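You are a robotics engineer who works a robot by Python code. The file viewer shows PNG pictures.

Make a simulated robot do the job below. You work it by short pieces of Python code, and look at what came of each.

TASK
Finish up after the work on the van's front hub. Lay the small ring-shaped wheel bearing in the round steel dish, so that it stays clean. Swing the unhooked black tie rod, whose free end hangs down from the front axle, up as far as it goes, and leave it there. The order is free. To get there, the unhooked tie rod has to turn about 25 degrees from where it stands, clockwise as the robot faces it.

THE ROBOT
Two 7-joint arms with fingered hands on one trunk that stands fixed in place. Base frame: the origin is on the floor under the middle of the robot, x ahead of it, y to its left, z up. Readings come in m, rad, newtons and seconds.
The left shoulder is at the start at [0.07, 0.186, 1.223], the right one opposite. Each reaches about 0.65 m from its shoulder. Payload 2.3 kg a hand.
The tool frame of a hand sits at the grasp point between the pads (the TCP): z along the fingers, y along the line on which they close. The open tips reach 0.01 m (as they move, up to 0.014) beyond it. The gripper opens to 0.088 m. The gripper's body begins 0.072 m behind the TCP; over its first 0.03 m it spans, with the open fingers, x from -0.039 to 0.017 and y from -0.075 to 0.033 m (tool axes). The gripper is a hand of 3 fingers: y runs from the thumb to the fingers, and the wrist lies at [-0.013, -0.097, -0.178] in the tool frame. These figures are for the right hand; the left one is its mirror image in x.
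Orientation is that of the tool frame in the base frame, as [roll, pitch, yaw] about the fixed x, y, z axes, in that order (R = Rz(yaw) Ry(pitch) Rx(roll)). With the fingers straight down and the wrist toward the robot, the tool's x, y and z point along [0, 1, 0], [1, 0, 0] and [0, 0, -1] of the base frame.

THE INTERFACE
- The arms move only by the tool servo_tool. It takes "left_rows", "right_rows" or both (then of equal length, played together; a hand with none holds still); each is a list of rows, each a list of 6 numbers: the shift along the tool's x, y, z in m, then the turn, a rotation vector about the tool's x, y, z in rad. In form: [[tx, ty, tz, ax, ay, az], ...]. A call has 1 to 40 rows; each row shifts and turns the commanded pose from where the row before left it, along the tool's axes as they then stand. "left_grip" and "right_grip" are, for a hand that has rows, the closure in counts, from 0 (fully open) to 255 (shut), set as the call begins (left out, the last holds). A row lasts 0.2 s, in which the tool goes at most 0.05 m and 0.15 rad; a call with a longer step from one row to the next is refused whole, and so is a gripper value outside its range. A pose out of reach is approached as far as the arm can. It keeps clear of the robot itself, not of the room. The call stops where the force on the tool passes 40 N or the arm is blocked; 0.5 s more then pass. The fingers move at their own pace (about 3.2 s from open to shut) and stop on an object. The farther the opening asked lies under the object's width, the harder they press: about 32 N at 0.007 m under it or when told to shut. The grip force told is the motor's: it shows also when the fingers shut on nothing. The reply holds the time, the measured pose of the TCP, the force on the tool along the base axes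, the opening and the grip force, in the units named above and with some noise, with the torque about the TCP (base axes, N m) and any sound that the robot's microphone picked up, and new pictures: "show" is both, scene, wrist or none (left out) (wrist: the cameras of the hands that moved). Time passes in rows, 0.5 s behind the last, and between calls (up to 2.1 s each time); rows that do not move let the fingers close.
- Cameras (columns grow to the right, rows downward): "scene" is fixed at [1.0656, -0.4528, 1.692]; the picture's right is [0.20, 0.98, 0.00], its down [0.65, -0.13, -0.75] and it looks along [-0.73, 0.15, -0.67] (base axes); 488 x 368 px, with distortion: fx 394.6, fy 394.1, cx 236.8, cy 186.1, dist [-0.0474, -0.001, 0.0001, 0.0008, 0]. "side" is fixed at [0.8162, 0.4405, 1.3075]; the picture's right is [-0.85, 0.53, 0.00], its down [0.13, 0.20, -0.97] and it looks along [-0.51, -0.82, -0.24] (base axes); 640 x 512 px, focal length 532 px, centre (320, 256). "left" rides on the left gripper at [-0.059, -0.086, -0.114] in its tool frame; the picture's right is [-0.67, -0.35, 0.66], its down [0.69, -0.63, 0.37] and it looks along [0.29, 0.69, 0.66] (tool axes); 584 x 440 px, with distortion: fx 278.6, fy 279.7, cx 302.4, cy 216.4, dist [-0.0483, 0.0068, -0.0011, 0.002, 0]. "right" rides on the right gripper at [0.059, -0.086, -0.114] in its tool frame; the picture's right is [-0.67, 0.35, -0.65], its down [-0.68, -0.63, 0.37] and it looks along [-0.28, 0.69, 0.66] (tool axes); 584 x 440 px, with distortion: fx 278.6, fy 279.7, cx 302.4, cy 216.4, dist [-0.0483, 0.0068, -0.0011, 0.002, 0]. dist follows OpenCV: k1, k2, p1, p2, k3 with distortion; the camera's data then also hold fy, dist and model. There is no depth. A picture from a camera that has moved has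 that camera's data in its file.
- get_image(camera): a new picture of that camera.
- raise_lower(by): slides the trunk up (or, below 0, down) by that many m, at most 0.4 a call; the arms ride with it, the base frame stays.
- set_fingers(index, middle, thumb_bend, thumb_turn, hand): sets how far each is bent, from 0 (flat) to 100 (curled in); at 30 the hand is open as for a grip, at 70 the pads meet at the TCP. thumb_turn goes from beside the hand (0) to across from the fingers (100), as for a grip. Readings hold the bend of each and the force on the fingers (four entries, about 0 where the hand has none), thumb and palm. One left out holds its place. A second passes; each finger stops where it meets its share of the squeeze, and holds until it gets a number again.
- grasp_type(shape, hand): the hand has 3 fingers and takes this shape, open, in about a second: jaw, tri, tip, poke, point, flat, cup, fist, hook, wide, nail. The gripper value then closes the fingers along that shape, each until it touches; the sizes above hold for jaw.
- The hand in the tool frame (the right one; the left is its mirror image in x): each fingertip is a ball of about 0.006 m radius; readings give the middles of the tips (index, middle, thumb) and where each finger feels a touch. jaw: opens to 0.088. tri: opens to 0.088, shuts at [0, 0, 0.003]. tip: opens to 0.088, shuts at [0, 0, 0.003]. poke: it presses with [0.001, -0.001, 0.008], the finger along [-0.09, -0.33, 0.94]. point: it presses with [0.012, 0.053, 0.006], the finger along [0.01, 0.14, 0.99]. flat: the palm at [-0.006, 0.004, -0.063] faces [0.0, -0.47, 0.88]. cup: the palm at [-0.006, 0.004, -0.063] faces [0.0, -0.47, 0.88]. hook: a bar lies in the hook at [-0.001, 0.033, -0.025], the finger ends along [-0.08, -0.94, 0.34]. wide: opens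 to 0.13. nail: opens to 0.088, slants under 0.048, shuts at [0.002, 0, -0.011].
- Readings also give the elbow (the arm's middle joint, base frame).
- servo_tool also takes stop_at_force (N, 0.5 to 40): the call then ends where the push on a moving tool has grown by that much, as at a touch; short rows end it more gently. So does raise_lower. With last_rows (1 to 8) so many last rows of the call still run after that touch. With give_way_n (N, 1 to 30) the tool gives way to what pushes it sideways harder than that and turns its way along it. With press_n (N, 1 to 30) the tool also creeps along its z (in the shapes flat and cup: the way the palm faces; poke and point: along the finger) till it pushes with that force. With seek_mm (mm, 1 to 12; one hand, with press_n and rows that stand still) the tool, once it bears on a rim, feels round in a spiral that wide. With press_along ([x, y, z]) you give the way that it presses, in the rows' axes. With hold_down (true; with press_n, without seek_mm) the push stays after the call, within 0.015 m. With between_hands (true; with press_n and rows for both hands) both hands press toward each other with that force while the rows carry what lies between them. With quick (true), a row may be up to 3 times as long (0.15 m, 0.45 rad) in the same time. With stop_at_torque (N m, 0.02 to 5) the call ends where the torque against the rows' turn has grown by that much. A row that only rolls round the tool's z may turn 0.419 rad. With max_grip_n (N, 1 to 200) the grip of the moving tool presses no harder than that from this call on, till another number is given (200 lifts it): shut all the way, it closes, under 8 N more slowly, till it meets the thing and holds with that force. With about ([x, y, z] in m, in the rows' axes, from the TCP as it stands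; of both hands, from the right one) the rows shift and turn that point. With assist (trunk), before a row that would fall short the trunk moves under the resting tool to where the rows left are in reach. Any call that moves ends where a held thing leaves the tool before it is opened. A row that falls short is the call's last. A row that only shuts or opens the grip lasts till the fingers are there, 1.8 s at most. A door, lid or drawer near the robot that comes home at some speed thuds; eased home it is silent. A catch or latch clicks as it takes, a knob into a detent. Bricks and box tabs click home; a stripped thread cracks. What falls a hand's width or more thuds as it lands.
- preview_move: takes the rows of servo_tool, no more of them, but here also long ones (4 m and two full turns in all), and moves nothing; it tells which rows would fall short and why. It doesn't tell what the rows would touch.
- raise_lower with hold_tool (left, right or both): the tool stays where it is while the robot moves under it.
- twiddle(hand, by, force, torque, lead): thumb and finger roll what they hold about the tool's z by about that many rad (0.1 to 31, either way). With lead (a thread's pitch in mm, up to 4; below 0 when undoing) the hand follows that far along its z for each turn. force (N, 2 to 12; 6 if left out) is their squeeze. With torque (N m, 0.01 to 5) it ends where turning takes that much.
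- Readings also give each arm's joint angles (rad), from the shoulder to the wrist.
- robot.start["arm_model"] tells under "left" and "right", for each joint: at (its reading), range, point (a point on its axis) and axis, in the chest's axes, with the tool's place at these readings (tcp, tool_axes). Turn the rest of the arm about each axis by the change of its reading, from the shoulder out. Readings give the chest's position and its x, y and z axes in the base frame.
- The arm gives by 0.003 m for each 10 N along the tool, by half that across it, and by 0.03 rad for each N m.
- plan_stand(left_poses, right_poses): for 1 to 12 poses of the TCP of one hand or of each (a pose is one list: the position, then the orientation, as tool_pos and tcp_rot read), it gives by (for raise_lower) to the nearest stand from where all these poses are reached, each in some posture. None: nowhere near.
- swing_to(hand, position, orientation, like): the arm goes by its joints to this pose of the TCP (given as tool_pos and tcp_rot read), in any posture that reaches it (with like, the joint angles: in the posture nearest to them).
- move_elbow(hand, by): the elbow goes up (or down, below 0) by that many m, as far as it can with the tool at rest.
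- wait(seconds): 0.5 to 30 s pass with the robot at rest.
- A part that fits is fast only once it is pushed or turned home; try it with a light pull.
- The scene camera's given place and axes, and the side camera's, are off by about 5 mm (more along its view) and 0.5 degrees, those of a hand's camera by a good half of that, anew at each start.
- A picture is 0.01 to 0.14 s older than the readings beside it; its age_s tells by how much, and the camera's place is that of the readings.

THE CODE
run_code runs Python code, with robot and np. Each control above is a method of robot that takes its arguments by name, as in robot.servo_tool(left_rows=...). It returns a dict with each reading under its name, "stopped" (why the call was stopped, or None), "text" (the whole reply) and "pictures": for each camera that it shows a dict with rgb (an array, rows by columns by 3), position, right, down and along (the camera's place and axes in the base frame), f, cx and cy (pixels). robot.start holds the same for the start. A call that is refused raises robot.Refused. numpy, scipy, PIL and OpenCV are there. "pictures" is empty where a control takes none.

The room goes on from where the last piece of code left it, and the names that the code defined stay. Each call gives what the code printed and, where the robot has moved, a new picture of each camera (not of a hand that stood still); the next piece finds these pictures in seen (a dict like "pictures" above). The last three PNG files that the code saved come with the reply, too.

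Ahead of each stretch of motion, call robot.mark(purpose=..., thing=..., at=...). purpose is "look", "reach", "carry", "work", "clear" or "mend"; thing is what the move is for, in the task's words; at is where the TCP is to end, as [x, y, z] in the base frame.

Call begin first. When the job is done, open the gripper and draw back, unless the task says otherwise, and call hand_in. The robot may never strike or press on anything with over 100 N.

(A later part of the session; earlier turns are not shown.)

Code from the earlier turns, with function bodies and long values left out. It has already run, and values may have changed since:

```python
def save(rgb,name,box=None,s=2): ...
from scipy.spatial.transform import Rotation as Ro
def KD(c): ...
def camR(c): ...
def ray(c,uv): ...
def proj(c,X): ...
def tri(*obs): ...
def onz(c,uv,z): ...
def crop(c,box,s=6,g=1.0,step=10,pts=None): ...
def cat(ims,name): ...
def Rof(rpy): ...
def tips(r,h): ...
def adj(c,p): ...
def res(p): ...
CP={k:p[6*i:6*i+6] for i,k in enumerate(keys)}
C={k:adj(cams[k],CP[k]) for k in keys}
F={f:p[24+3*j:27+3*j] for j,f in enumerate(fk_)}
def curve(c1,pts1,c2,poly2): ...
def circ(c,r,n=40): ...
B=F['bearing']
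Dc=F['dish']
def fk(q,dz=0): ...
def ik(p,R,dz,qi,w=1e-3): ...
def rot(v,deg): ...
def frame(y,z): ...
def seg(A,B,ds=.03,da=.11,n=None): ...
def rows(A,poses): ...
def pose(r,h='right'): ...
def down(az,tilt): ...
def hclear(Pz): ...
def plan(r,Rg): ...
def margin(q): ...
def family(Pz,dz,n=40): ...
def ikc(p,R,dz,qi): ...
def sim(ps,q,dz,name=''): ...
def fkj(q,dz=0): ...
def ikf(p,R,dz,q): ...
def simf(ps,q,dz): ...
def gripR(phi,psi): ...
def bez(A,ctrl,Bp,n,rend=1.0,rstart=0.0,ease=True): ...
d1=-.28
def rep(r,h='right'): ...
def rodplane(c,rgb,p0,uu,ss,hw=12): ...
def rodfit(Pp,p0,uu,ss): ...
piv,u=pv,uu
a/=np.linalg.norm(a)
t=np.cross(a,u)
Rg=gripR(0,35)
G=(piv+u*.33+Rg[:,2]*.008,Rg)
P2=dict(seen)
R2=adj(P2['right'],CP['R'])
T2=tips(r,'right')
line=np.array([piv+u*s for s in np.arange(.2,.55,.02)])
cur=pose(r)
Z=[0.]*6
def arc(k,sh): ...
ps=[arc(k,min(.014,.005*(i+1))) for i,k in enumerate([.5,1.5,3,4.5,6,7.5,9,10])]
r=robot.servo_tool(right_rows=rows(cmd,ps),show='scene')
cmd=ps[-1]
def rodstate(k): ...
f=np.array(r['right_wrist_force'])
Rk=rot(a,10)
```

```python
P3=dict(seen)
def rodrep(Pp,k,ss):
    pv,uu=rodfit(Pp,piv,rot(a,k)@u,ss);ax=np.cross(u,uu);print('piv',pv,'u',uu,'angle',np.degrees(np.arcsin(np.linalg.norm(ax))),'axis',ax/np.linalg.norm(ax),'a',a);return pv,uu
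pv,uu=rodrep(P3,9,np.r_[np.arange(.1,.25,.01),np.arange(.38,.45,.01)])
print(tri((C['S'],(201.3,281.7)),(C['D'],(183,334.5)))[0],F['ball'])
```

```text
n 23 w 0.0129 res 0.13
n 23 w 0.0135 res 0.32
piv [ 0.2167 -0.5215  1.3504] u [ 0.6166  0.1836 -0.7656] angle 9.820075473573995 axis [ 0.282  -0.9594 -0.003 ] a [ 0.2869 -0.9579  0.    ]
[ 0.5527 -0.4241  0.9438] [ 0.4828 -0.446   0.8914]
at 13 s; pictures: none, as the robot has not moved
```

```python
ps=[arc(k,.014) for k in np.arange(10.8,31.7,.8)]
r=robot.servo_tool(right_rows=rows(cmd,ps),stop_at_force=10);rep(r)
cur=pose(r);v=cur[0]-piv;k=np.degrees(np.arctan2(v@t,v@u));print('hand angle',k,'radius',np.hypot(v@t,v@u),v@a)
f=np.array(r['right_wrist_force']);Rk=rot(a,k);print('force u,t,a',f@Rk@u,f@Rk@t,f@a)
```

```text
stopped: stopped in row 22 (right hand): the held thing left the tool; the commanded pose is now the measured one
clock: 17.6
right_tool_pos: [0.4876, -0.4694, 1.1578]
right_tcp_rot: [1.935, 0.467, 0.985]
right_wrist_force: [-5.8, -7.4, -7.6]
right_ft_torque: [-0.15, -0.17, 0.19]
right_gripper_width: 0.0006
right_gripper_force: 31.9
right_shape: jaw
right_bend: [72.0, 76.0, 70.0, 100.0]
right_finger forces: [0.0, 0.0, 0.1, 0.0, 11.4, 0.0]
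right_fingertips: [[0.0047, 0.0026, 0.0014], [-0.0075, -0.008, -0.0032], [0.0001, 0.0002, -0.0008]]
right_touch: [-, -, [0.0014, -0.0098, -0.0236]]
right_joint angles: [2.519, -0.126, -1.25, 1.463, 2.574, -0.757, -2.342]
right_elbow: [0.2105, -0.1801, 1.1258]
right joints allow a turn about the tool's z of: [0.349, -1.047]
trunk travel left (down, up): [-0.501, 0.339]
chest position: [0.0027, -0.0084, 0.9424]
chest axes: [[1.0, 0.0001, -0.0032], [-0.0001, 1.0, 0.0083], [0.0032, -0.0083, 1.0]]
stopped in row 22 (right hand): the held thing left the tool; the commanded pose is now the measured one
hand angle 24.353204461987488 radius 0.33478865466456803 0.02758722538093902
force u,t,a -1.8526167128124913 -10.644320900709944 5.424596194936285
at 18 s; pictures: scene, right, side
```

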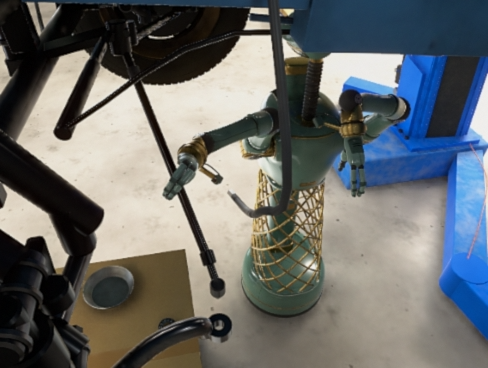

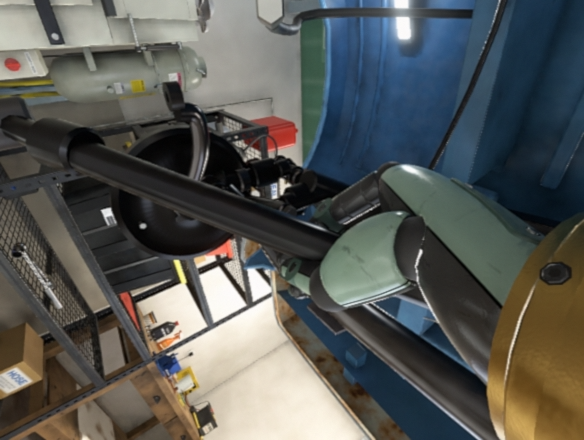

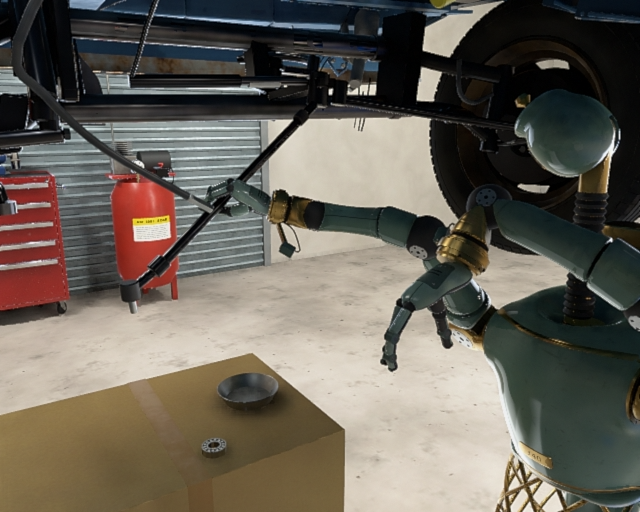

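```python
P4=dict(seen)
cat([crop(P4['scene'],(190,240,240,305),10,g=.7,step=5),crop(P4['side'],(110,245,180,320),10,g=.7,step=5)],'a.png')
cat([crop(P4['scene'],(150,130,250,220),7,g=.7),crop(P4['side'],(180,160,310,260),6,g=.7)],'b.png')
def angS(Pp,k,ss=np.r_[np.arange(.1,.22,.01),np.arange(.37,.45,.01)]):
    n,c=rodplane(C['S'],Pp['scene']['rgb'],piv,rot(a,k)@u,ss);d=np.cross(n,a);d*=np.sign(d@u);return np.degrees(np.arctan2(d@t,d@u))
print(angS(P3,9.7),angS(P4,24))
def ballang(X):
    v=X-piv;w=F['ball']-piv;return np.degrees(np.arctan2(v@t,v@u)-np.arctan2(w@t,w@u)),np.linalg.norm(v),np.linalg.norm(w)
X=tri((C['S'],(217.5,288)),(C['D'],(130,291.5)));print(X,ballang(X[0]))
```

```text
n 21 w 0.0129 res 0.13
n 21 w 0.0128 res 0.15
9.496274151442577 24.669319413248434
(array([ 0.6411, -0.3993,  1.0445]), [array([-0. , -0.4]), array([-0.3,  0.3])]) (np.float64(24.23142292217619), np.float64(0.5367392059562667), np.float64(0.536311113975498))
at 18 s; pictures: a.png, b.png
```

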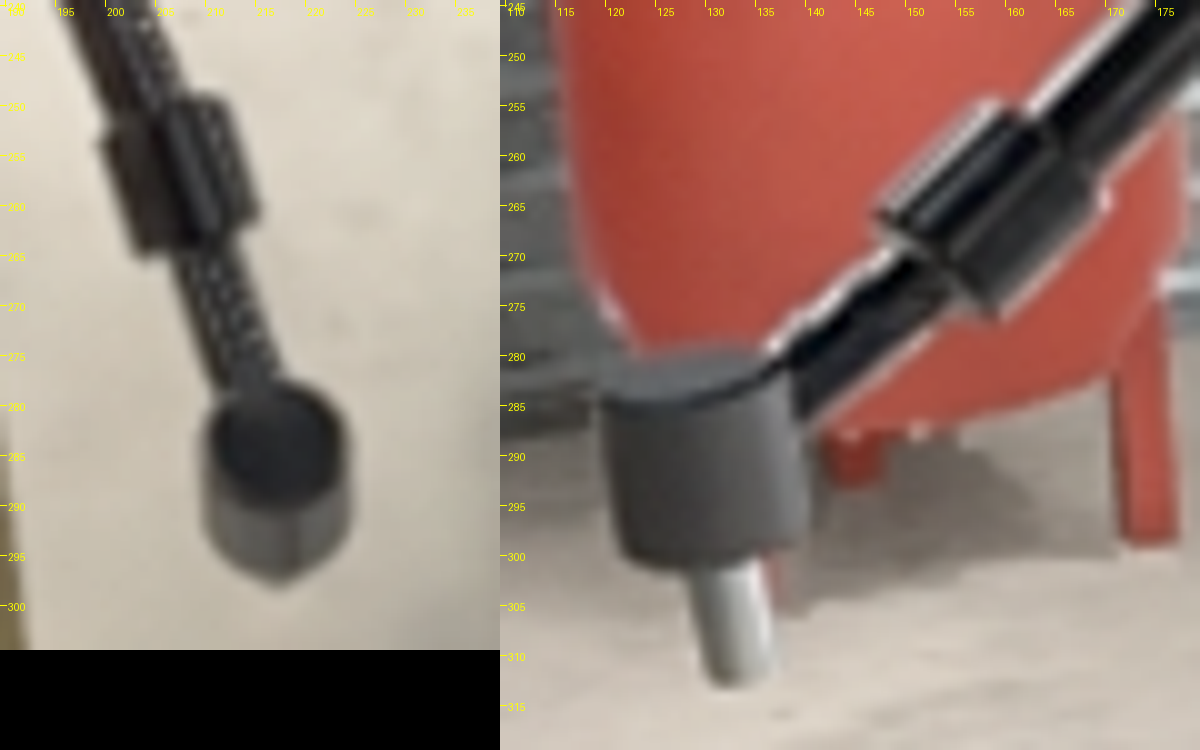

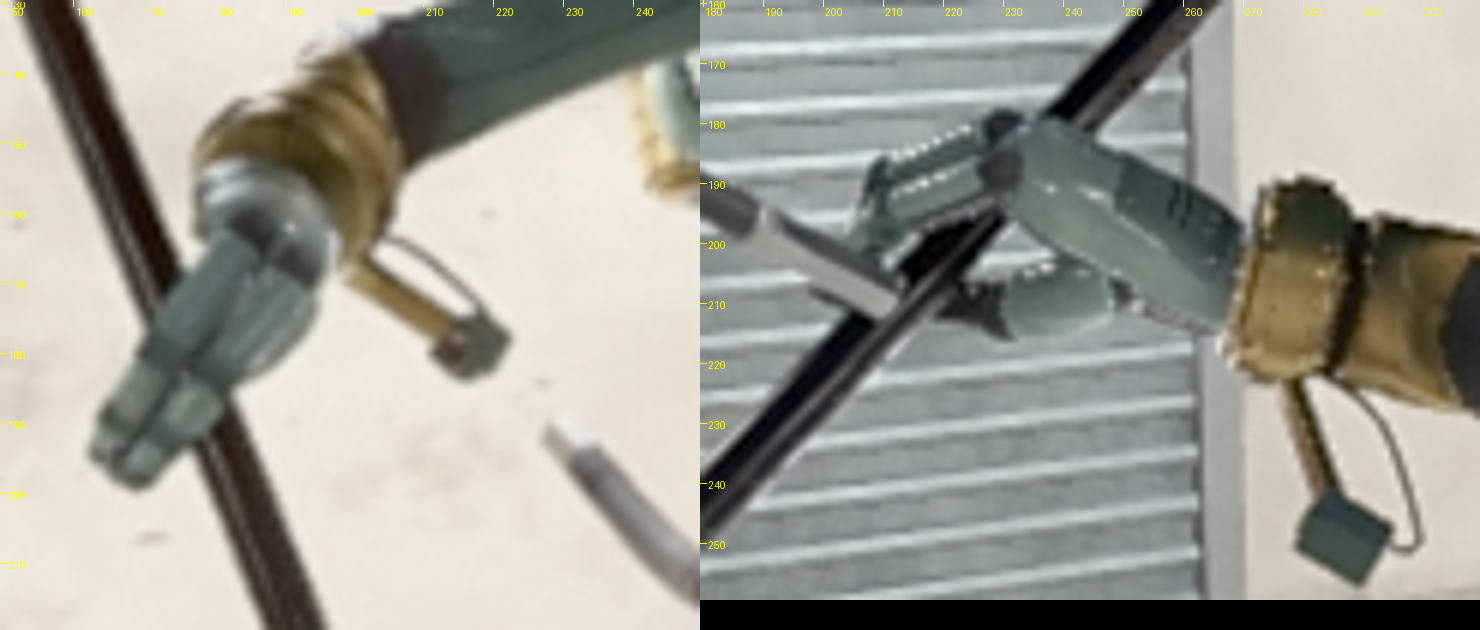

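```python
ps=[(piv+rot(a,k)@(cur[0]-piv),rot(a,k)@cur[1]) for k in np.arange(.4,3.3,.4)]
r=robot.servo_tool(right_rows=rows(cur,ps),stop_at_force=9);rep(r)
cmd=ps[-1]
cur=pose(r);v=cur[0]-piv;k=np.degrees(np.arctan2(v@t,v@u));print('hand angle',k,'radius',np.hypot(v@t,v@u),v@a)
f=np.array(r['right_wrist_force']);Rk=rot(a,k);print('force u,t,a',f@Rk@u,f@Rk@t,f@a)
P5=rodstate(0);print(angS(P5,25))
```

```text
stopped: stopped in row 6 (right hand): the force on the tool changed by as much as was asked; the commanded pose now lies on the row's line, as far along as the tool got
clock: 19.3
right_tool_pos: [0.4922, -0.4696, 1.1628]
right_tcp_rot: [1.912, 0.447, 0.971]
right_wrist_force: [-2.3, -6.7, -6.9]
right_ft_torque: [-0.15, -0.17, 0.21]
right_gripper_width: 0.0032
right_gripper_force: 2.9
right_shape: jaw
right_bend: [73.0, 72.0, 66.0, 100.0]
right_finger forces: [0.1, 0.0, 0.0, 0.0, 10.1, 0.0]
right_fingertips: [[0.006, 0.0007, -0.0001], [-0.0099, -0.0016, 0.0022], [-0.0026, -0.0033, -0.0012]]
right_touch: [-, -, [0.0013, -0.0123, -0.0274]]
right_joint angles: [2.508, -0.122, -1.251, 1.449, 2.618, -0.754, -2.347]
right_elbow: [0.2106, -0.1797, 1.1245]
right joints allow a turn about the tool's z of: [0.175, -1.047]
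trunk travel left (down, up): [-0.501, 0.339]
chest position: [0.004, -0.0073, 0.9434]
chest axes: [[1.0, -0.0001, -0.0044], [0.0001, 1.0, 0.008], [0.0044, -0.008, 1.0]]
stopped in row 6 (right hand): the force on the tool changed by as much as was asked; the commanded pose now lies on the row's line, as far along as the tool got
hand angle 25.4796091626483 radius 0.3354993883426977 0.02909872273698489
force u,t,a 0.4797946464454485 -8.025065506208758 5.7583088418649995
n 21 w 0.0127 res 0.21
24.63634387478092
at 19 s; pictures: scene, right, side
```

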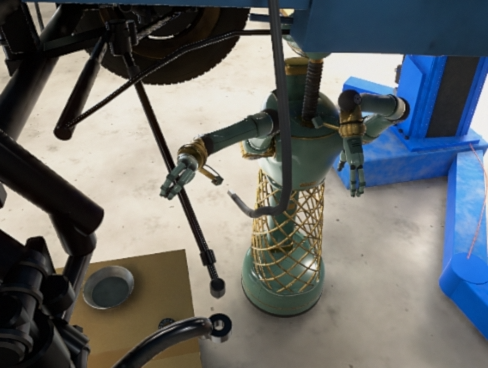

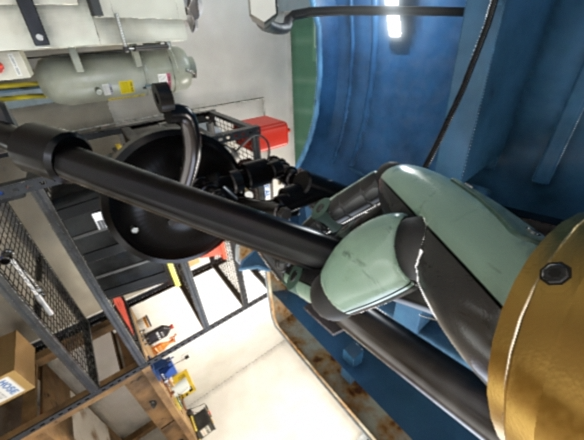

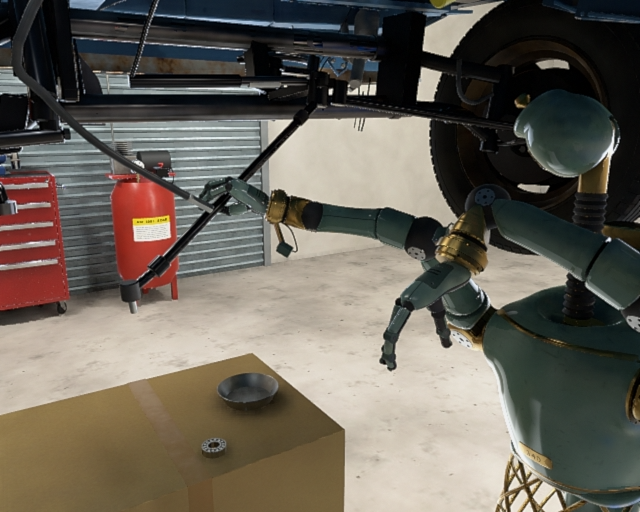

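```python
robot.mark(purpose='clear',thing='unhooked black tie rod',at=[float(x) for x in cur[0]-cur[1][:,2]*.07])
r=robot.servo_tool(right_rows=[Z]*5,right_grip=35);rep(r)
cur=pose(r)
P6=rodstate(0);print(angS(P6,25))
uf=rot(a,24.6)@u;rodp=np.array([piv+uf*s for s in np.arange(0,.56,.005)])
l=(rodp-cur[0])@cur[1];print('rod in tool',l[np.abs(l[:,0]).argmin()])
def rclear(Pz):
    l=(rodp-Pz[0])@Pz[1]
    bx=[([-.024,.036,-.06],[.02,.062,.009]),([-.024,-.057,-.06],[.02,-.036,.009]),([-.045,-.12,-.2],[.025,.033,-.065])]
    return min(np.linalg.norm(l-np.clip(l,lo,hi),axis=1).min() for lo,hi in bx)-.008
Rb=down(-41,3);d2=-.135
H=(B+[0,0,.055-d2],Rb)
back=(cur[0]-cur[1][:,2]*.055,cur[1])
pa=[(cur[0]-cur[1][:,2]*s,cur[1]) for s in (.008,.022,.038,.055)]
pb=bez(back,[back[0]-cur[1][:,2]*.06,[.40,-.44,.98]],H,18,rend=.9,rstart=.12)
q=np.array(r['right_joint angles'])
for x in pa+pb:
    q,e=ikf(*x,d1,q);print(x[0],round(rclear(x),3),round(hclear(x),3),q.round(2),round(e,4))
print(np.abs(np.linalg.norm(np.array(rows(cur,pa+pb))[:,3:],axis=1)).max(),robot.preview_move(right_rows=rows(cur,pa+pb))['text'])
```

```text
stopped: None
clock: 22.3
right_tool_pos: [0.4913, -0.4691, 1.1624]
right_tcp_rot: [1.913, 0.447, 0.974]
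right_wrist_force: [-0.1, -0.1, -0.6]
right_mean force: [-0.59, -0.44, -0.37]
right_ft_torque: [0.0, 0.01, -0.01]
right_gripper_width: 0.0759
right_gripper_force: 0.1
right_shape: jaw
right_bend: [36.0, 35.0, 36.0, 98.0]
right_finger forces: [0.0, 0.1, 0.1, 0.1, 0.0, 0.0]
right_fingertips: [[0.0047, 0.0441, 0.0032], [-0.0104, 0.0441, 0.003], [0.0001, -0.0447, 0.0015]]
right_joint angles: [2.506, -0.099, -1.251, 1.438, 2.615, -0.761, -2.346]
right_elbow: [0.2122, -0.1833, 1.1217]
right joints allow a turn about the tool's z of: [0.175, -1.047]
trunk travel left (down, up): [-0.501, 0.339]
chest position: [0.0038, -0.0022, 0.9434]
chest axes: [[1.0, -0.0001, -0.0043], [0.0001, 1.0, 0.002], [0.0043, -0.002, 1.0]]
n 21 w 0.0128 res 0.21
24.652792674392895
rod in tool [-0.0006 -0.0033 -0.0349]
[ 0.4857 -0.4639  1.1648] -0.002 0.073 [ 2.48 -0.12 -1.29  1.45  2.61 -0.77 -2.31] 0.0
[ 0.476  -0.4548  1.1691] 0.01 0.076 [ 2.49 -0.17 -1.32  1.52  2.6  -0.8  -2.27] 0.0
[ 0.4648 -0.4444  1.1739] 0.023 0.076 [ 2.51 -0.23 -1.36  1.59  2.57 -0.83 -2.23] 0.0
[ 0.4529 -0.4334  1.179 ] 0.026 0.076 [ 2.52 -0.29 -1.39  1.65  2.54 -0.86 -2.19] 0.0
[ 0.449  -0.4299  1.1801] 0.027 0.076 [ 2.51 -0.31 -1.42  1.68  2.53 -0.87 -2.17] 0.0
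[ 0.4443 -0.4262  1.1794] 0.027 0.075 [ 2.5  -0.33 -1.45  1.71  2.53 -0.9  -2.15] 0.0
[ 0.4392 -0.4229  1.1759] 0.022 0.074 [ 2.51 -0.36 -1.47  1.73  2.46 -0.88 -2.08] 0.0
[ 0.4341 -0.4205  1.1687] 0.013 0.073 [ 2.52 -0.39 -1.48  1.74  2.36 -0.85 -1.97] 0.0
[ 0.4293 -0.4194  1.1571] 0.003 0.072 [ 2.53 -0.4  -1.48  1.75  2.24 -0.82 -1.86] 0.0028
[ 0.4251 -0.42    1.141 ] -0.005 0.072 [ 2.53 -0.4  -1.48  1.75  2.12 -0.8  -1.74] 0.0085
[ 0.422  -0.4224  1.1203] -0.002 0.076 [ 2.53 -0.4  -1.47  1.76  2.   -0.78 -1.62] 0.0075
[ 0.42   -0.4269  1.0954] 0.014 0.083 [ 2.51 -0.4  -1.46  1.75  1.89 -0.78 -1.5 ] 0.0
[ 0.4196 -0.4333  1.0671] 0.027 0.089 [ 2.48 -0.37 -1.45  1.74  1.8  -0.78 -1.39] 0.0
[ 0.4207 -0.4416  1.0364] 0.043 0.095 [ 2.44 -0.32 -1.43  1.71  1.72 -0.78 -1.29] 0.0
[ 0.4235 -0.4515  1.0043] 0.04 0.108 [ 2.4  -0.25 -1.4   1.67  1.65 -0.79 -1.19] 0.0
[ 0.4279 -0.4627  0.9719] 0.036 0.11 [ 2.34 -0.17 -1.38  1.6   1.59 -0.8  -1.09] 0.0
[ 0.4338 -0.4748  0.9404] 0.033 0.125 [ 2.27 -0.08 -1.35  1.49  1.53 -0.81 -0.98] 0.0
[ 0.4407 -0.4872  0.9109] 0.046 0.149 [ 2.19  0.02 -1.33  1.36  1.48 -0.83 -0.87] 0.0
[ 0.4484 -0.4994  0.8841] 0.071 0.173 [ 2.11  0.13 -1.31  1.21  1.42 -0.86 -0.74] 0.0
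[ 0.4563 -0.511   0.8608] 0.094 0.193 [ 2.03  0.24 -1.3   1.03  1.38 -0.89 -0.62] 0.0
[ 0.4638 -0.5214  0.8414] 0.112 0.209 [ 1.96  0.31 -1.28  0.9   1.37 -0.87 -0.56] 0.0
[ 0.4703 -0.5299  0.8264] 0.125 0.223 [ 1.9   0.38 -1.26  0.78  1.36 -0.86 -0.5 ] 0.0
0.11356307120518537 every row is in reach
right fingertips at the last pose, as now bent (base frame): [[0.508, -0.549, 0.829], [0.498, -0.56, 0.829], [0.438, -0.494, 0.825]]
at 22 s; pictures: scene, right, side
```

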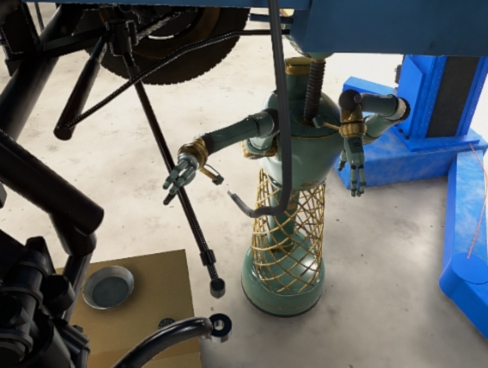

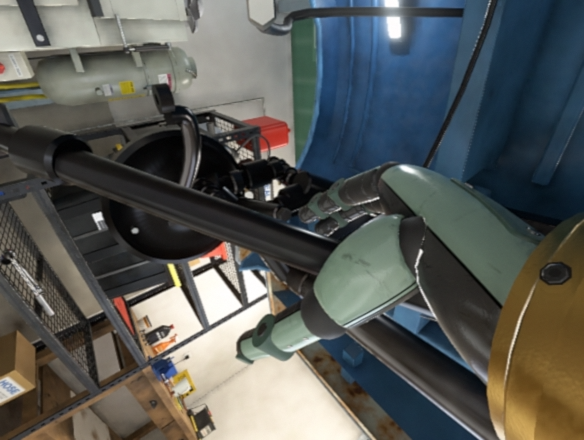

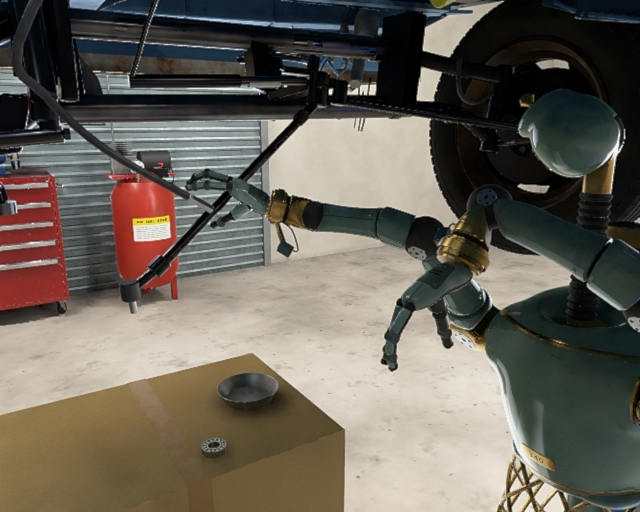

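```python
back=(cur[0]-cur[1][:,2]*.055-a*.035-rot(a,25)@t*.01,cur[1])
pa=bez(cur,[cur[0]-cur[1][:,2]*.045],back,5)
pd=[(back[0]+[0,0,d2*k/9],back[1]) for k in range(1,10)]
H=(B+[0,0,.055],Rb)
pb=bez(pd[-1],[[.43,-.43,.92],B+[0,0,.16]],H,17,rend=.85)
q=np.array(r['right_joint angles'])
for x in pa:
    q,e=ikf(*x,d1,q);print(x[0],round(rclear(x),3),round(hclear(x),3),q.round(2),round(e,4))
for x in pd:print(x[0],round(rclear(x),3),round(hclear(x),3))
for x in pb:
    q,e=ikf(*x,d1+d2,q);print(x[0],round(rclear(x),3),round(hclear(x),3),q.round(2),round(e,4))
rr=np.array(rows(cur,pa+[(x[0]-[0,0,d2],x[1]) for x in pb]))
print(np.linalg.norm(rr[:,:3],axis=1).max(),np.linalg.norm(rr[:,3:],axis=1).max(),robot.preview_move(right_rows=rr.tolist())['text'])
```

```text
[ 0.482  -0.46    1.1661] 0.003 0.074 [ 2.5  -0.14 -1.29  1.48  2.61 -0.78 -2.31] 0.0
[ 0.469  -0.4458  1.17  ] 0.02 0.073 [ 2.51 -0.22 -1.33  1.58  2.59 -0.82 -2.27] 0.0
[ 0.4556 -0.4291  1.1721] 0.026 0.068 [ 2.53 -0.31 -1.36  1.69  2.57 -0.85 -2.24] 0.0
[ 0.4445 -0.4129  1.172 ] 0.027 0.062 [ 2.54 -0.39 -1.39  1.78  2.56 -0.88 -2.21] 0.0
[ 0.4374 -0.4015  1.1708] 0.033 0.058 [ 2.54 -0.4  -1.41  1.84  2.55 -0.9  -2.19] 0.0251
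[ 0.4374 -0.4015  1.1558] 0.026 0.05
[ 0.4374 -0.4015  1.1408] 0.023 0.046
[ 0.4374 -0.4015  1.1258] 0.023 0.046
[ 0.4374 -0.4015  1.1108] 0.023 0.05
[ 0.4374 -0.4015  1.0958] 0.024 0.058
[ 0.4374 -0.4015  1.0808] 0.029 0.068
[ 0.4374 -0.4015  1.0658] 0.036 0.079
[ 0.4374 -0.4015  1.0508] 0.046 0.091
[ 0.4374 -0.4015  1.0358] 0.056 0.104
[ 0.4368 -0.4047  1.0238] 0.064 0.113 [ 2.53 -0.4  -1.41  1.86  2.51 -0.88 -2.15] 0.0272
[ 0.4365 -0.4094  1.0086] 0.076 0.123 [ 2.52 -0.4  -1.4   1.86  2.45 -0.85 -2.09] 0.0257
[ 0.4367 -0.4158  0.9905] 0.092 0.132 [ 2.52 -0.4  -1.39  1.86  2.39 -0.81 -2.02] 0.0186
[ 0.4377 -0.424   0.97  ] 0.105 0.139 [ 2.51 -0.4  -1.37  1.84  2.3  -0.77 -1.94] 0.0048
[ 0.4395 -0.4338  0.9474] 0.116 0.147 [ 2.51 -0.37 -1.33  1.81  2.21 -0.72 -1.85] 0.0
[ 0.4421 -0.4451  0.9233] 0.127 0.16 [ 2.51 -0.31 -1.3   1.76  2.09 -0.67 -1.74] 0.0
[ 0.4453 -0.4573  0.8982] 0.131 0.164 [ 2.49 -0.24 -1.25  1.69  1.95 -0.62 -1.6 ] 0.0
[ 0.4491 -0.4701  0.8725] 0.127 0.171 [ 2.46 -0.16 -1.22  1.6   1.79 -0.59 -1.42] 0.0
[ 0.4531 -0.4826  0.8467] 0.121 0.186 [ 2.41 -0.07 -1.21  1.5   1.62 -0.6  -1.23] 0.0
[ 0.4571 -0.4944  0.8213] 0.124 0.208 [ 2.33  0.01 -1.23  1.37  1.49 -0.65 -1.03] 0.0
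[ 0.4609 -0.5049  0.7968] 0.136 0.233 [ 2.25  0.1  -1.24  1.23  1.4  -0.71 -0.86] 0.0
[ 0.4641 -0.5137  0.7737] 0.154 0.26 [ 2.17  0.19 -1.26  1.09  1.33 -0.78 -0.71] 0.0
[ 0.4667 -0.5205  0.7523] 0.174 0.283 [ 2.09  0.27 -1.27  0.94  1.28 -0.85 -0.58] 0.0
[ 0.4685 -0.5253  0.7331] 0.192 0.3 [ 2.02  0.35 -1.26  0.79  1.25 -0.9  -0.47] 0.0
[ 0.4696 -0.5282  0.7163] 0.207 0.315 [ 1.98  0.39 -1.24  0.74  1.25 -0.89 -0.45] 0.0
[ 0.4702 -0.5296  0.7023] 0.218 0.328 [ 1.95  0.39 -1.21  0.76  1.26 -0.86 -0.47] 0.0
[ 0.4703 -0.5299  0.6914] 0.227 0.338 [ 1.93  0.39 -1.19  0.78  1.27 -0.83 -0.49] 0.0
0.028969642585140253 0.110388891629399 every row is in reach
right fingertips at the last pose, as now bent (base frame): [[0.508, -0.549, 0.829], [0.498, -0.56, 0.828], [0.438, -0.494, 0.825]]
at 22 s; pictures: scene, side
```

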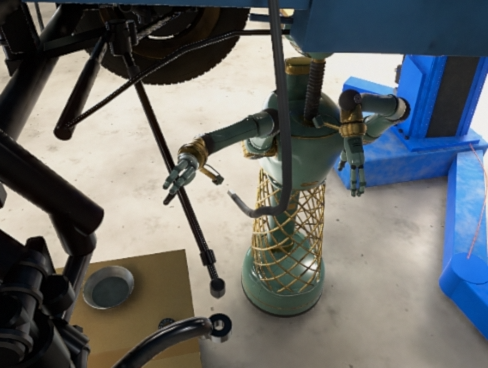

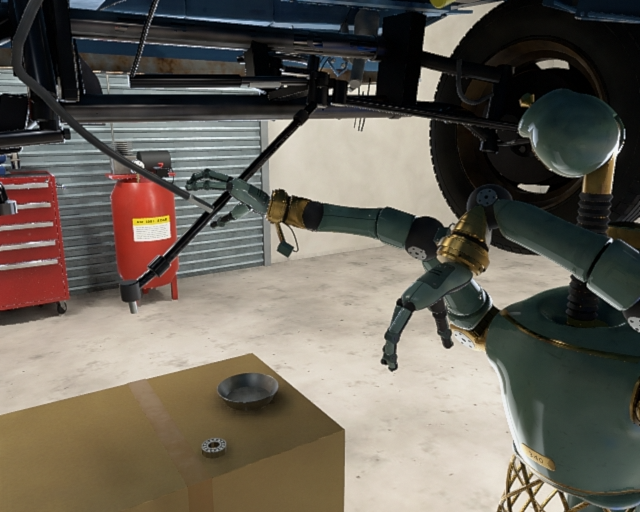

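```python
fl=lambda v:[float(x) for x in v]
robot.mark(purpose='clear',thing='unhooked black tie rod',at=fl(back[0]))
r=robot.servo_tool(right_rows=rows(cur,pa));c1=pose(r);print(r['stopped'],c1[0],back[0],r['right_joint angles'])
assert r['stopped'] is None and np.linalg.norm(c1[0]-back[0])<.007
robot.mark(purpose='reach',thing='wheel bearing',at=fl(B-[0,0,.004]))
r=robot.raise_lower(by=d2);assert r['stopped'] is None
cur=pose(r)
H=(B+[0,0,.04],Rb)
pb=bez(cur,[[.43,-.43,.92],B+[0,0,.15]],H,16,rend=.85)
r=robot.servo_tool(right_rows=rows(cur,pb));rep(r);print(H[0],Ro.from_matrix(Rb).as_euler('xyz'))
```

```text
None [ 0.4357 -0.3967  1.1742] [ 0.4374 -0.4015  1.1708] [2.007, -0.379, -2.077, 1.854, 2.63, -1.19, -1.642]
stopped: None
clock: 30.6
right_tool_pos: [0.4719, -0.531, 0.6765]
right_tcp_rot: [3.091, -0.005, 0.848]
right_wrist_force: [0.4, 0.1, -0.9]
right_ft_torque: [0.04, 0.0, -0.03]
right_gripper_width: 0.0759
right_gripper_force: 0.1
right_shape: jaw
right_bend: [36.0, 35.0, 36.0, 98.0]
right_finger forces: [0.0, 0.1, 0.0, 0.0, 0.1, 0.0]
right_fingertips: [[0.0047, 0.0441, 0.0032], [-0.0104, 0.0441, 0.003], [0.0001, -0.0447, 0.0015]]
right_joint angles: [1.696, 0.339, -1.6, 0.826, 1.813, -1.019, -0.531]
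right_elbow: [0.2752, -0.286, 0.8367]
right joints allow a turn about the tool's z of: [0.698, -0.349]
trunk travel left (down, up): [-0.366, 0.474]
chest position: [0.0034, -0.0022, 0.8083]
chest axes: [[1.0, 0.0, -0.0049], [0.0, 1.0, 0.0029], [0.0049, -0.0029, 1.0]]
[ 0.4703 -0.5299  0.6764] [ 3.0892 -0.      0.8552]
at 31 s; pictures: scene, right, left, side
```

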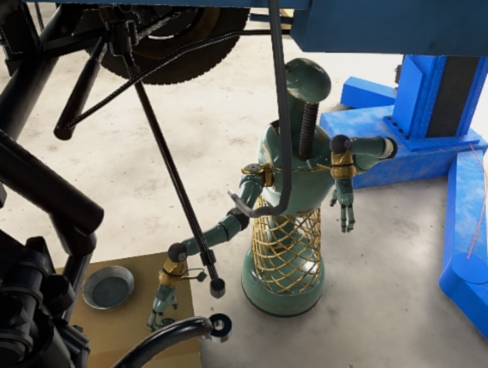

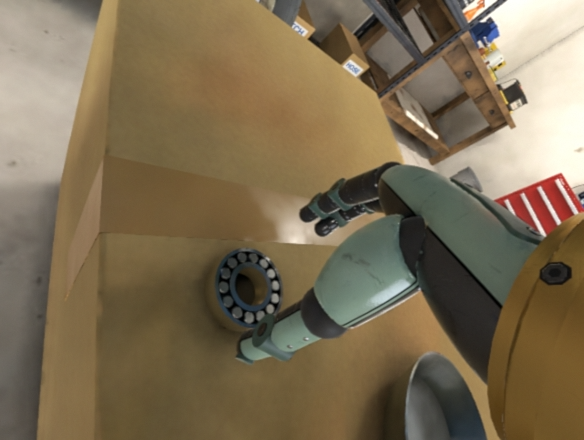

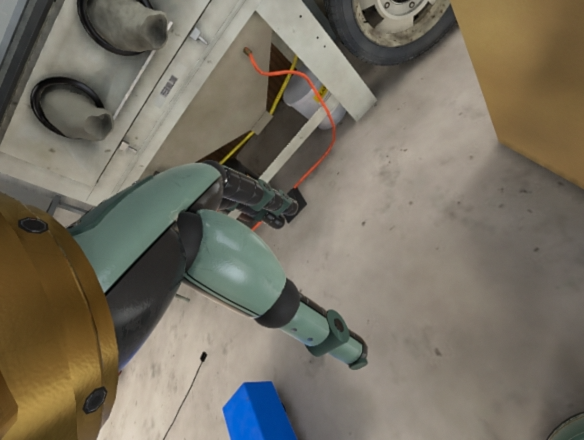

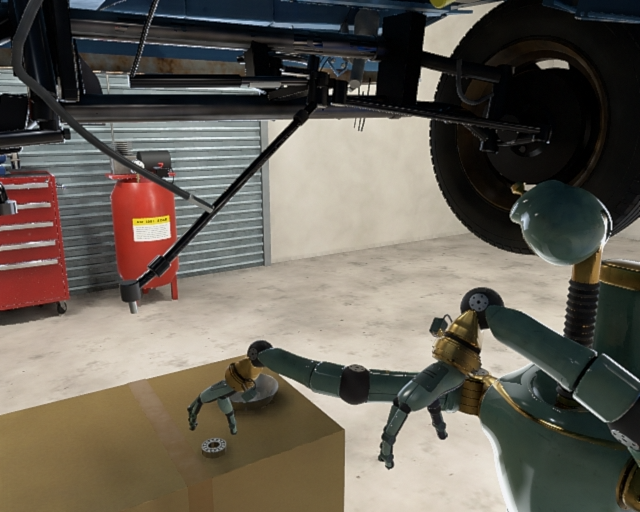

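```python
P7=dict(seen);r7=r;R7=adj(P7['right'],CP['R']);T7=np.vstack([tips(r,'right'),tips(r,'left')])
print(angS(P7,25))
M=np.vstack([circ(B,.026,24),[B],circ(Dc,.077),circ(Dc-[0,0,.026],.057),T7[:3]])
cat([crop(R7,(195,190,345,375),6,g=.8,pts=proj(R7,M))],'a.png')
cat([crop(P7['side'],(175,395,255,465),12,g=.8,step=5,pts=proj(C['D'],np.vstack([[B],T7]))),crop(P7['scene'],(135,290,185,345),12,g=.8,step=5,pts=proj(C['S'],np.vstack([[B],T7])))],'b.png')
cat([crop(R7,(380,330,510,440),7,g=.8,pts=proj(R7,M))],'c.png')
```

```text
n 18 w 0.0128 res 0.27
24.8112650170079
at 31 s; pictures: a.png, b.png, c.png
```

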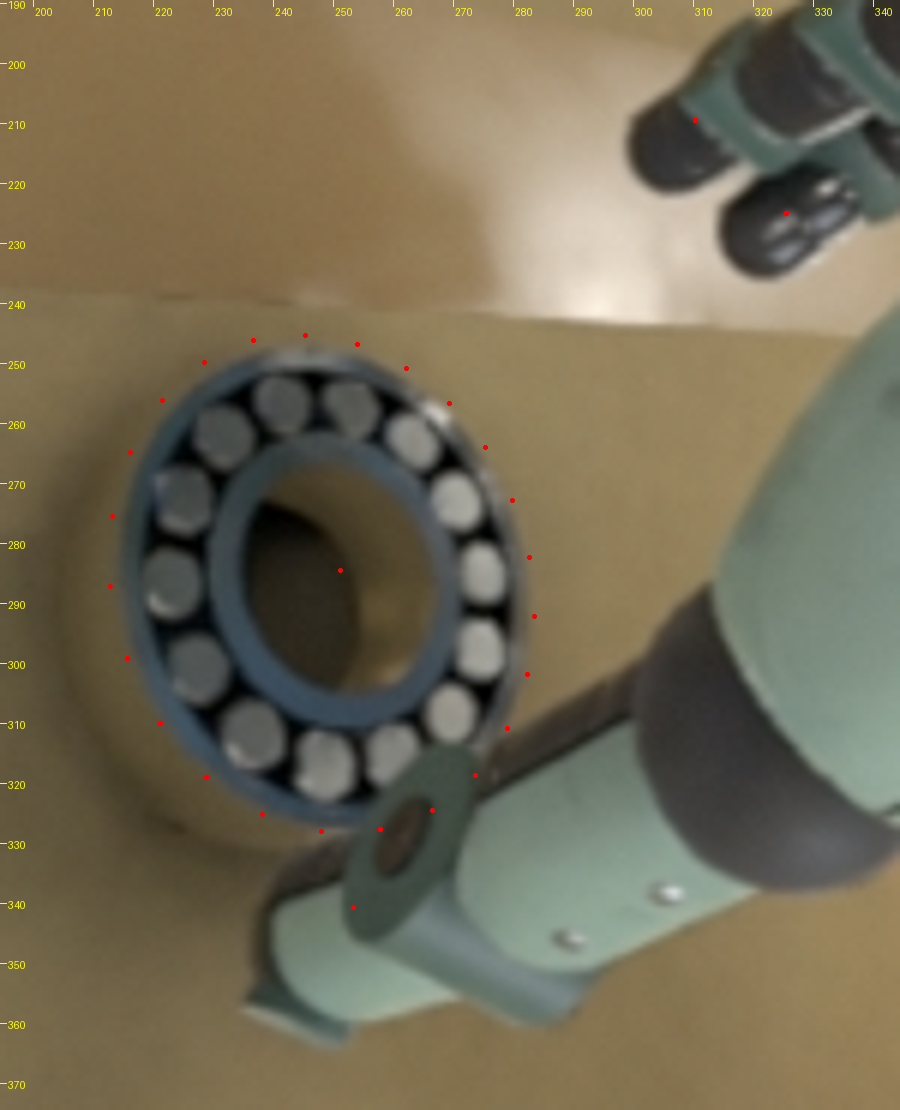

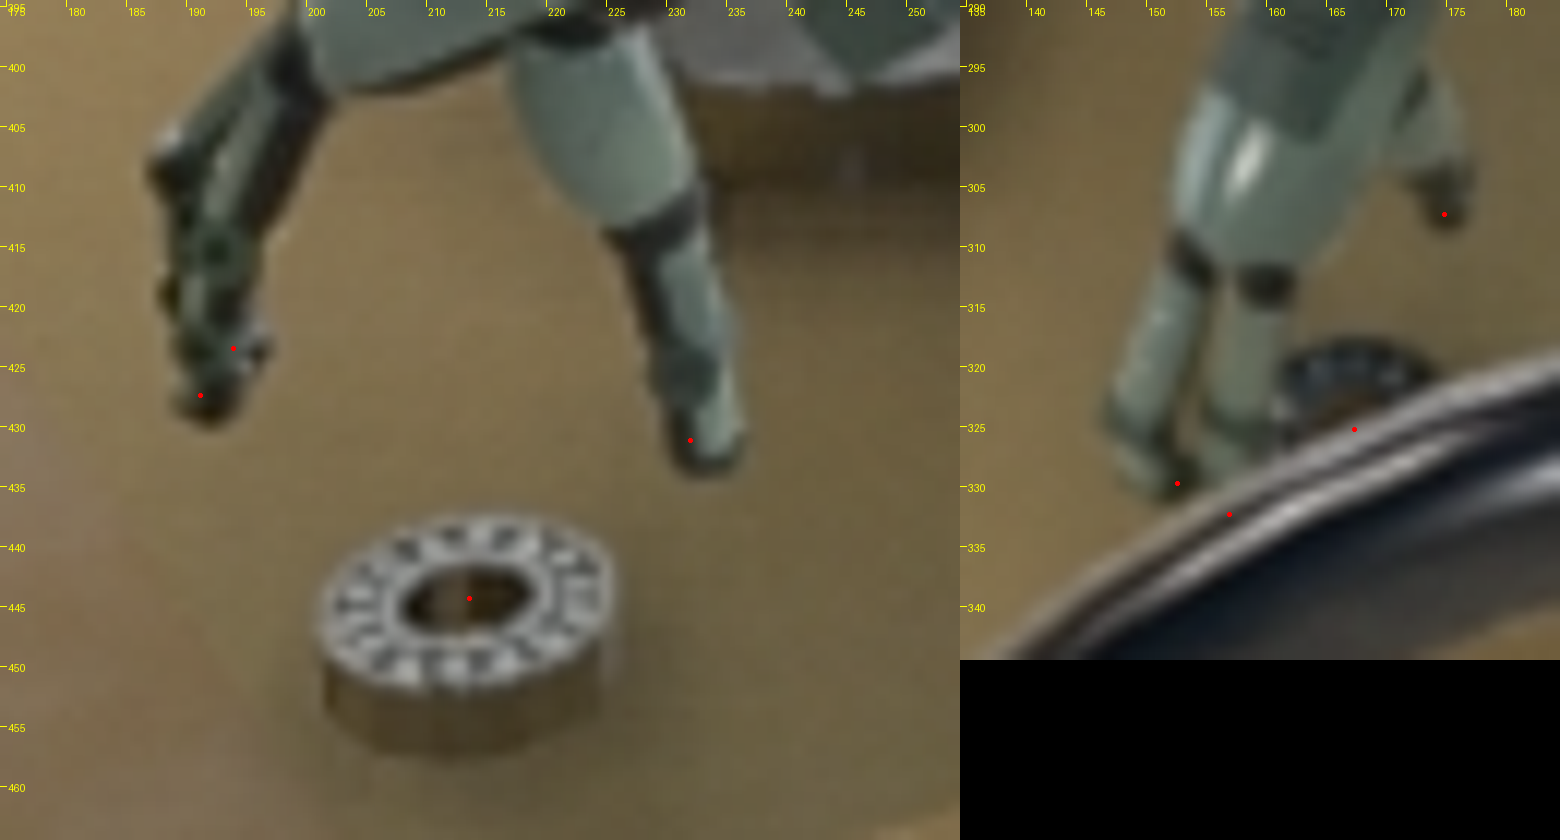

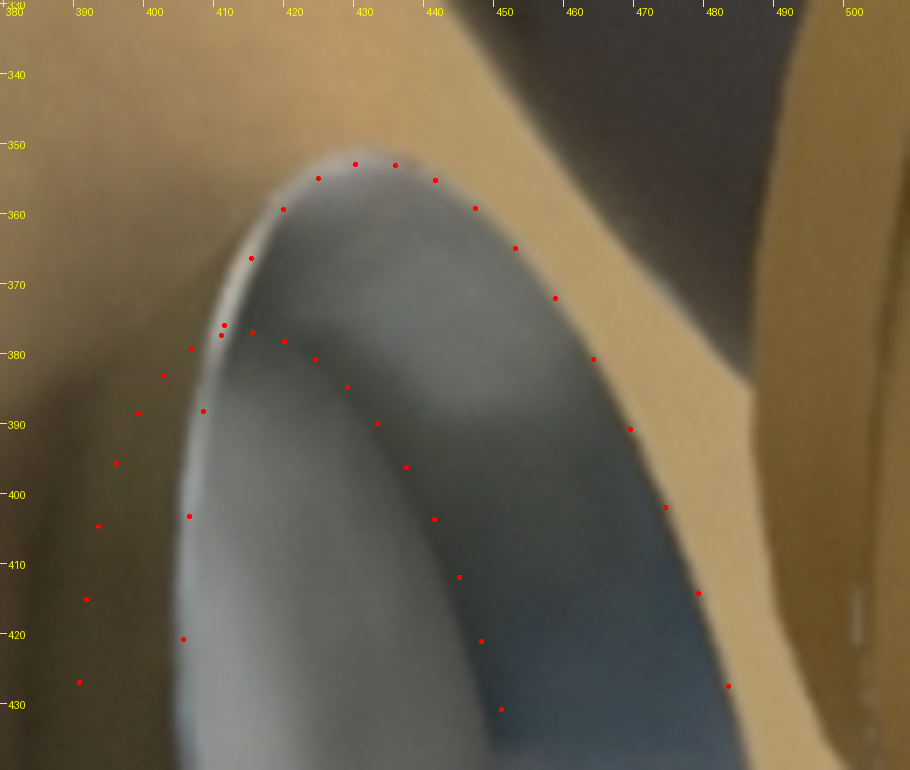

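```python
X=tri((R7,(251,285.2)),(C['D'],(213.3,444.3)),(C['S'],(166.7,325)));print(X)
cur=pose(r7)
tg=np.r_[B[:2],.6332]+Rb[:,0]*.0014
ps=bez(cur,[np.r_[tg[:2],.665]],(tg,Rb),9,ease=False)
robot.mark(purpose='reach',thing='wheel bearing',at=fl(tg))
r=robot.servo_tool(right_rows=rows(cur,ps),stop_at_force=3.5);rep(r)
if pose(r)[0][2]<.637:
    r=robot.servo_tool(right_rows=[Z],right_grip=255,max_grip_n=12);rep(r)
```

```text
(array([ 0.4699, -0.5311,  0.6359]), [array([1.5, 0.2]), array([ 0.3, -0. ]), array([0.3, 0.3])])
stopped: None
clock: 33.1
right_tool_pos: [0.4716, -0.5286, 0.6323]
right_tcp_rot: [3.091, 0.003, 0.855]
right_wrist_force: [0.8, 0.0, 0.7]
right_ft_torque: [-0.01, -0.01, -0.04]
right_gripper_width: 0.0759
right_gripper_force: 0.0
right_shape: jaw
right_bend: [36.0, 35.0, 36.0, 98.0]
right_finger forces: [0.0, 0.1, 0.1, 0.1, 0.0, 0.0]
right_fingertips: [[0.0047, 0.0441, 0.0032], [-0.0104, 0.0441, 0.003], [0.0001, -0.0447, 0.0015]]
right_joint angles: [1.587, 0.312, -1.548, 0.885, 1.92, -0.948, -0.609]
right_elbow: [0.28, -0.2771, 0.8089]
right joints allow a turn about the tool's z of: [0.698, -0.524]
trunk travel left (down, up): [-0.366, 0.474]
chest position: [0.0035, -0.0022, 0.8078]
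chest axes: [[1.0, 0.0, -0.0049], [0.0, 1.0, 0.0029], [0.0049, -0.0029, 1.0]]
stopped: None
clock: 35.0
right_tool_pos: [0.4717, -0.5285, 0.6323]
right_tcp_rot: [3.091, 0.003, 0.855]
right_wrist_force: [0.6, 0.0, -0.3]
right_mean force: [0.04, -0.01, 0.11]
right_ft_torque: [-0.03, -0.02, -0.01]
right_gripper_width: 0.0434
right_gripper_force: 12.0
right_shape: jaw
right_bend: [51.0, 51.0, 50.0, 100.0]
right_finger forces: [8.0, 4.3, 0.1, 0.1, 11.2, 0.0]
right_fingertips: [[0.0049, 0.0272, 0.0034], [-0.0104, 0.0271, 0.0029], [-0.0003, -0.0306, 0.0025]]
right_touch: [[0.0045, 0.0239, 0.0032], [-0.0091, 0.0236, 0.002], [-0.0013, -0.0257, 0.0019]]
right_joint angles: [1.587, 0.312, -1.548, 0.885, 1.92, -0.948, -0.609]
right_elbow: [0.28, -0.2771, 0.8089]
right joints allow a turn about the tool's z of: [0.698, -0.524]
trunk travel left (down, up): [-0.366, 0.474]
chest position: [0.0035, -0.0022, 0.8078]
chest axes: [[1.0, 0.0, -0.005], [0.0, 1.0, 0.0029], [0.005, -0.0029, 1.0]]
at 35 s; pictures: scene, right, side
```

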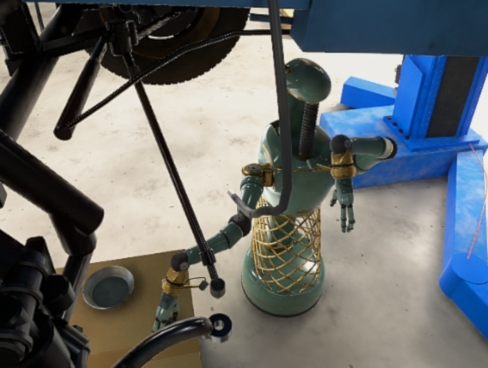

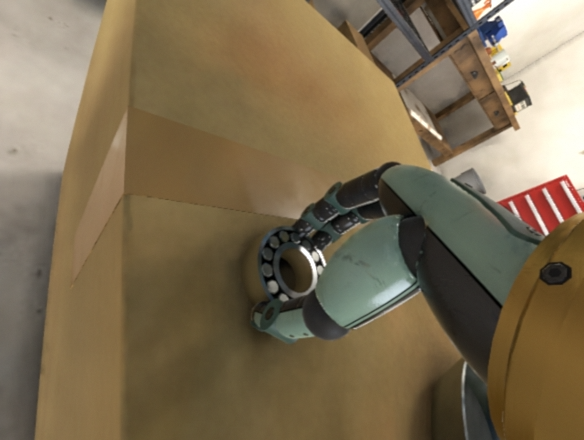

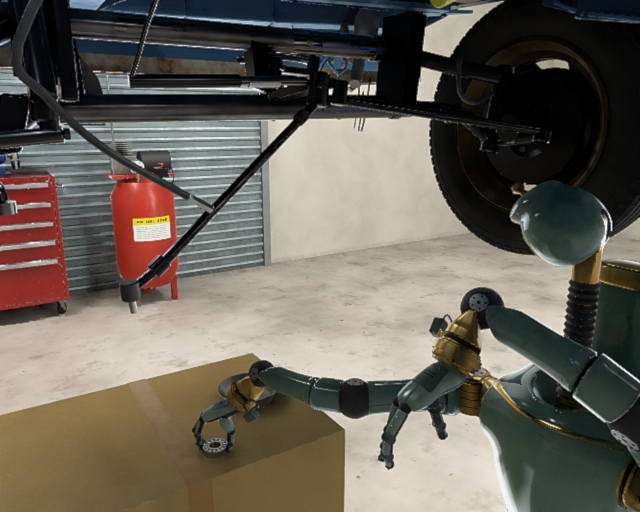

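```python
cur=pose(r)
rad=np.r_[Dc[:2]-[.069,-.186],0];rad/=np.linalg.norm(rad);az=np.degrees(np.arctan2(rad[1],rad[0]))
ok=False
for off,tilt in [(.006,7),(.008,8),(.008,9.5),(.010,11)]:
    Rd=down(az-3,tilt);pd_=Dc-rad*off
    Hd=(np.r_[pd_[:2],.657],Rd)
    ps=bez(cur,[cur[0]+[0,0,.075],cur[0]+[0,0,.075],np.r_[pd_[:2]-rad[:2]*.01,.72],np.r_[pd_[:2],.71]],Hd,20,rstart=.12,rend=.85)
    txt=robot.preview_move(right_rows=rows(cur,ps+[(np.r_[pd_[:2],.632],Rd)]))['text']
    q,e,m,L=simf(ps+[(np.r_[pd_[:2],.634],Rd)],np.array(r['right_joint angles']),d1+d2)
    print(off,tilt,txt[:150],q.round(2),round(e,4))
    if txt.startswith('every') and q[3]>.42 and e<.001: ok=True;break
print([(round(float(np.linalg.norm(x[0][:2]-Dc[:2])),3),round(float(x[0][2]),3)) for x in ps])
if ok:
    robot.mark(purpose='carry',thing='wheel bearing',at=fl(np.r_[pd_[:2],.637]))
    r=robot.servo_tool(right_rows=rows(cur,ps));rep(r)
```

```text
0.006 7 every row is in reach
right fingertips at the last pose, as now bent (base frame): [[0.325, -0.718, 0.633], [0.311, -0.723, 0.633], [0.298, -0.667, 0. [ 1.6   1.02 -1.3   0.27  1.39 -0.75 -0.15] 0.0005
0.008 8 every row is in reach
right fingertips at the last pose, as now bent (base frame): [[0.324, -0.716, 0.633], [0.31, -0.721, 0.633], [0.298, -0.665, 0.6 [ 1.68  0.92 -1.27  0.5   1.43 -0.69 -0.33] 0.0
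[(0.233, 0.642), (0.233, 0.653), (0.231, 0.664), (0.227, 0.675), (0.22, 0.684), (0.208, 0.692), (0.192, 0.698), (0.171, 0.703), (0.146, 0.706), (0.12, 0.708), (0.093, 0.708), (0.069, 0.707), (0.048, 0.705), (0.031, 0.7), (0.02, 0.695), (0.013, 0.688), (0.01, 0.68), (0.009, 0.672), (0.008, 0.664), (0.008, 0.657)]
stopped: None
clock: 39.6
right_tool_pos: [0.309, -0.6933, 0.657]
right_tcp_rot: [2.996, -0.001, 0.396]
right_wrist_force: [0.1, -0.1, -1.7]
right_ft_torque: [0.01, -0.01, -0.01]
right_gripper_width: 0.0427
right_gripper_force: 12.8
right_shape: jaw
right_bend: [52.0, 51.0, 49.0, 100.0]
right_finger forces: [7.5, 4.3, 0.0, 0.0, 11.1, 0.1]
right_fingertips: [[0.0052, 0.0259, 0.003], [-0.0104, 0.0271, 0.0029], [-0.0005, -0.0297, 0.003]]
right_touch: [[0.0033, 0.0227, 0.003], [-0.0087, 0.0227, 0.0039], [-0.0022, -0.0259, 0.0038]]
right_joint angles: [1.655, 0.873, -1.567, 0.578, 1.754, -0.82, -0.38]
right_elbow: [0.2012, -0.3785, 0.8183]
right joints allow a turn about the tool's z of: [0.349, -0.175]
trunk travel left (down, up): [-0.366, 0.474]
chest position: [0.0038, -0.0043, 0.8079]
chest axes: [[1.0, 0.0, -0.0041], [0.0, 1.0, 0.0043], [0.0041, -0.0043, 1.0]]
at 40 s; pictures: scene, right, side
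```

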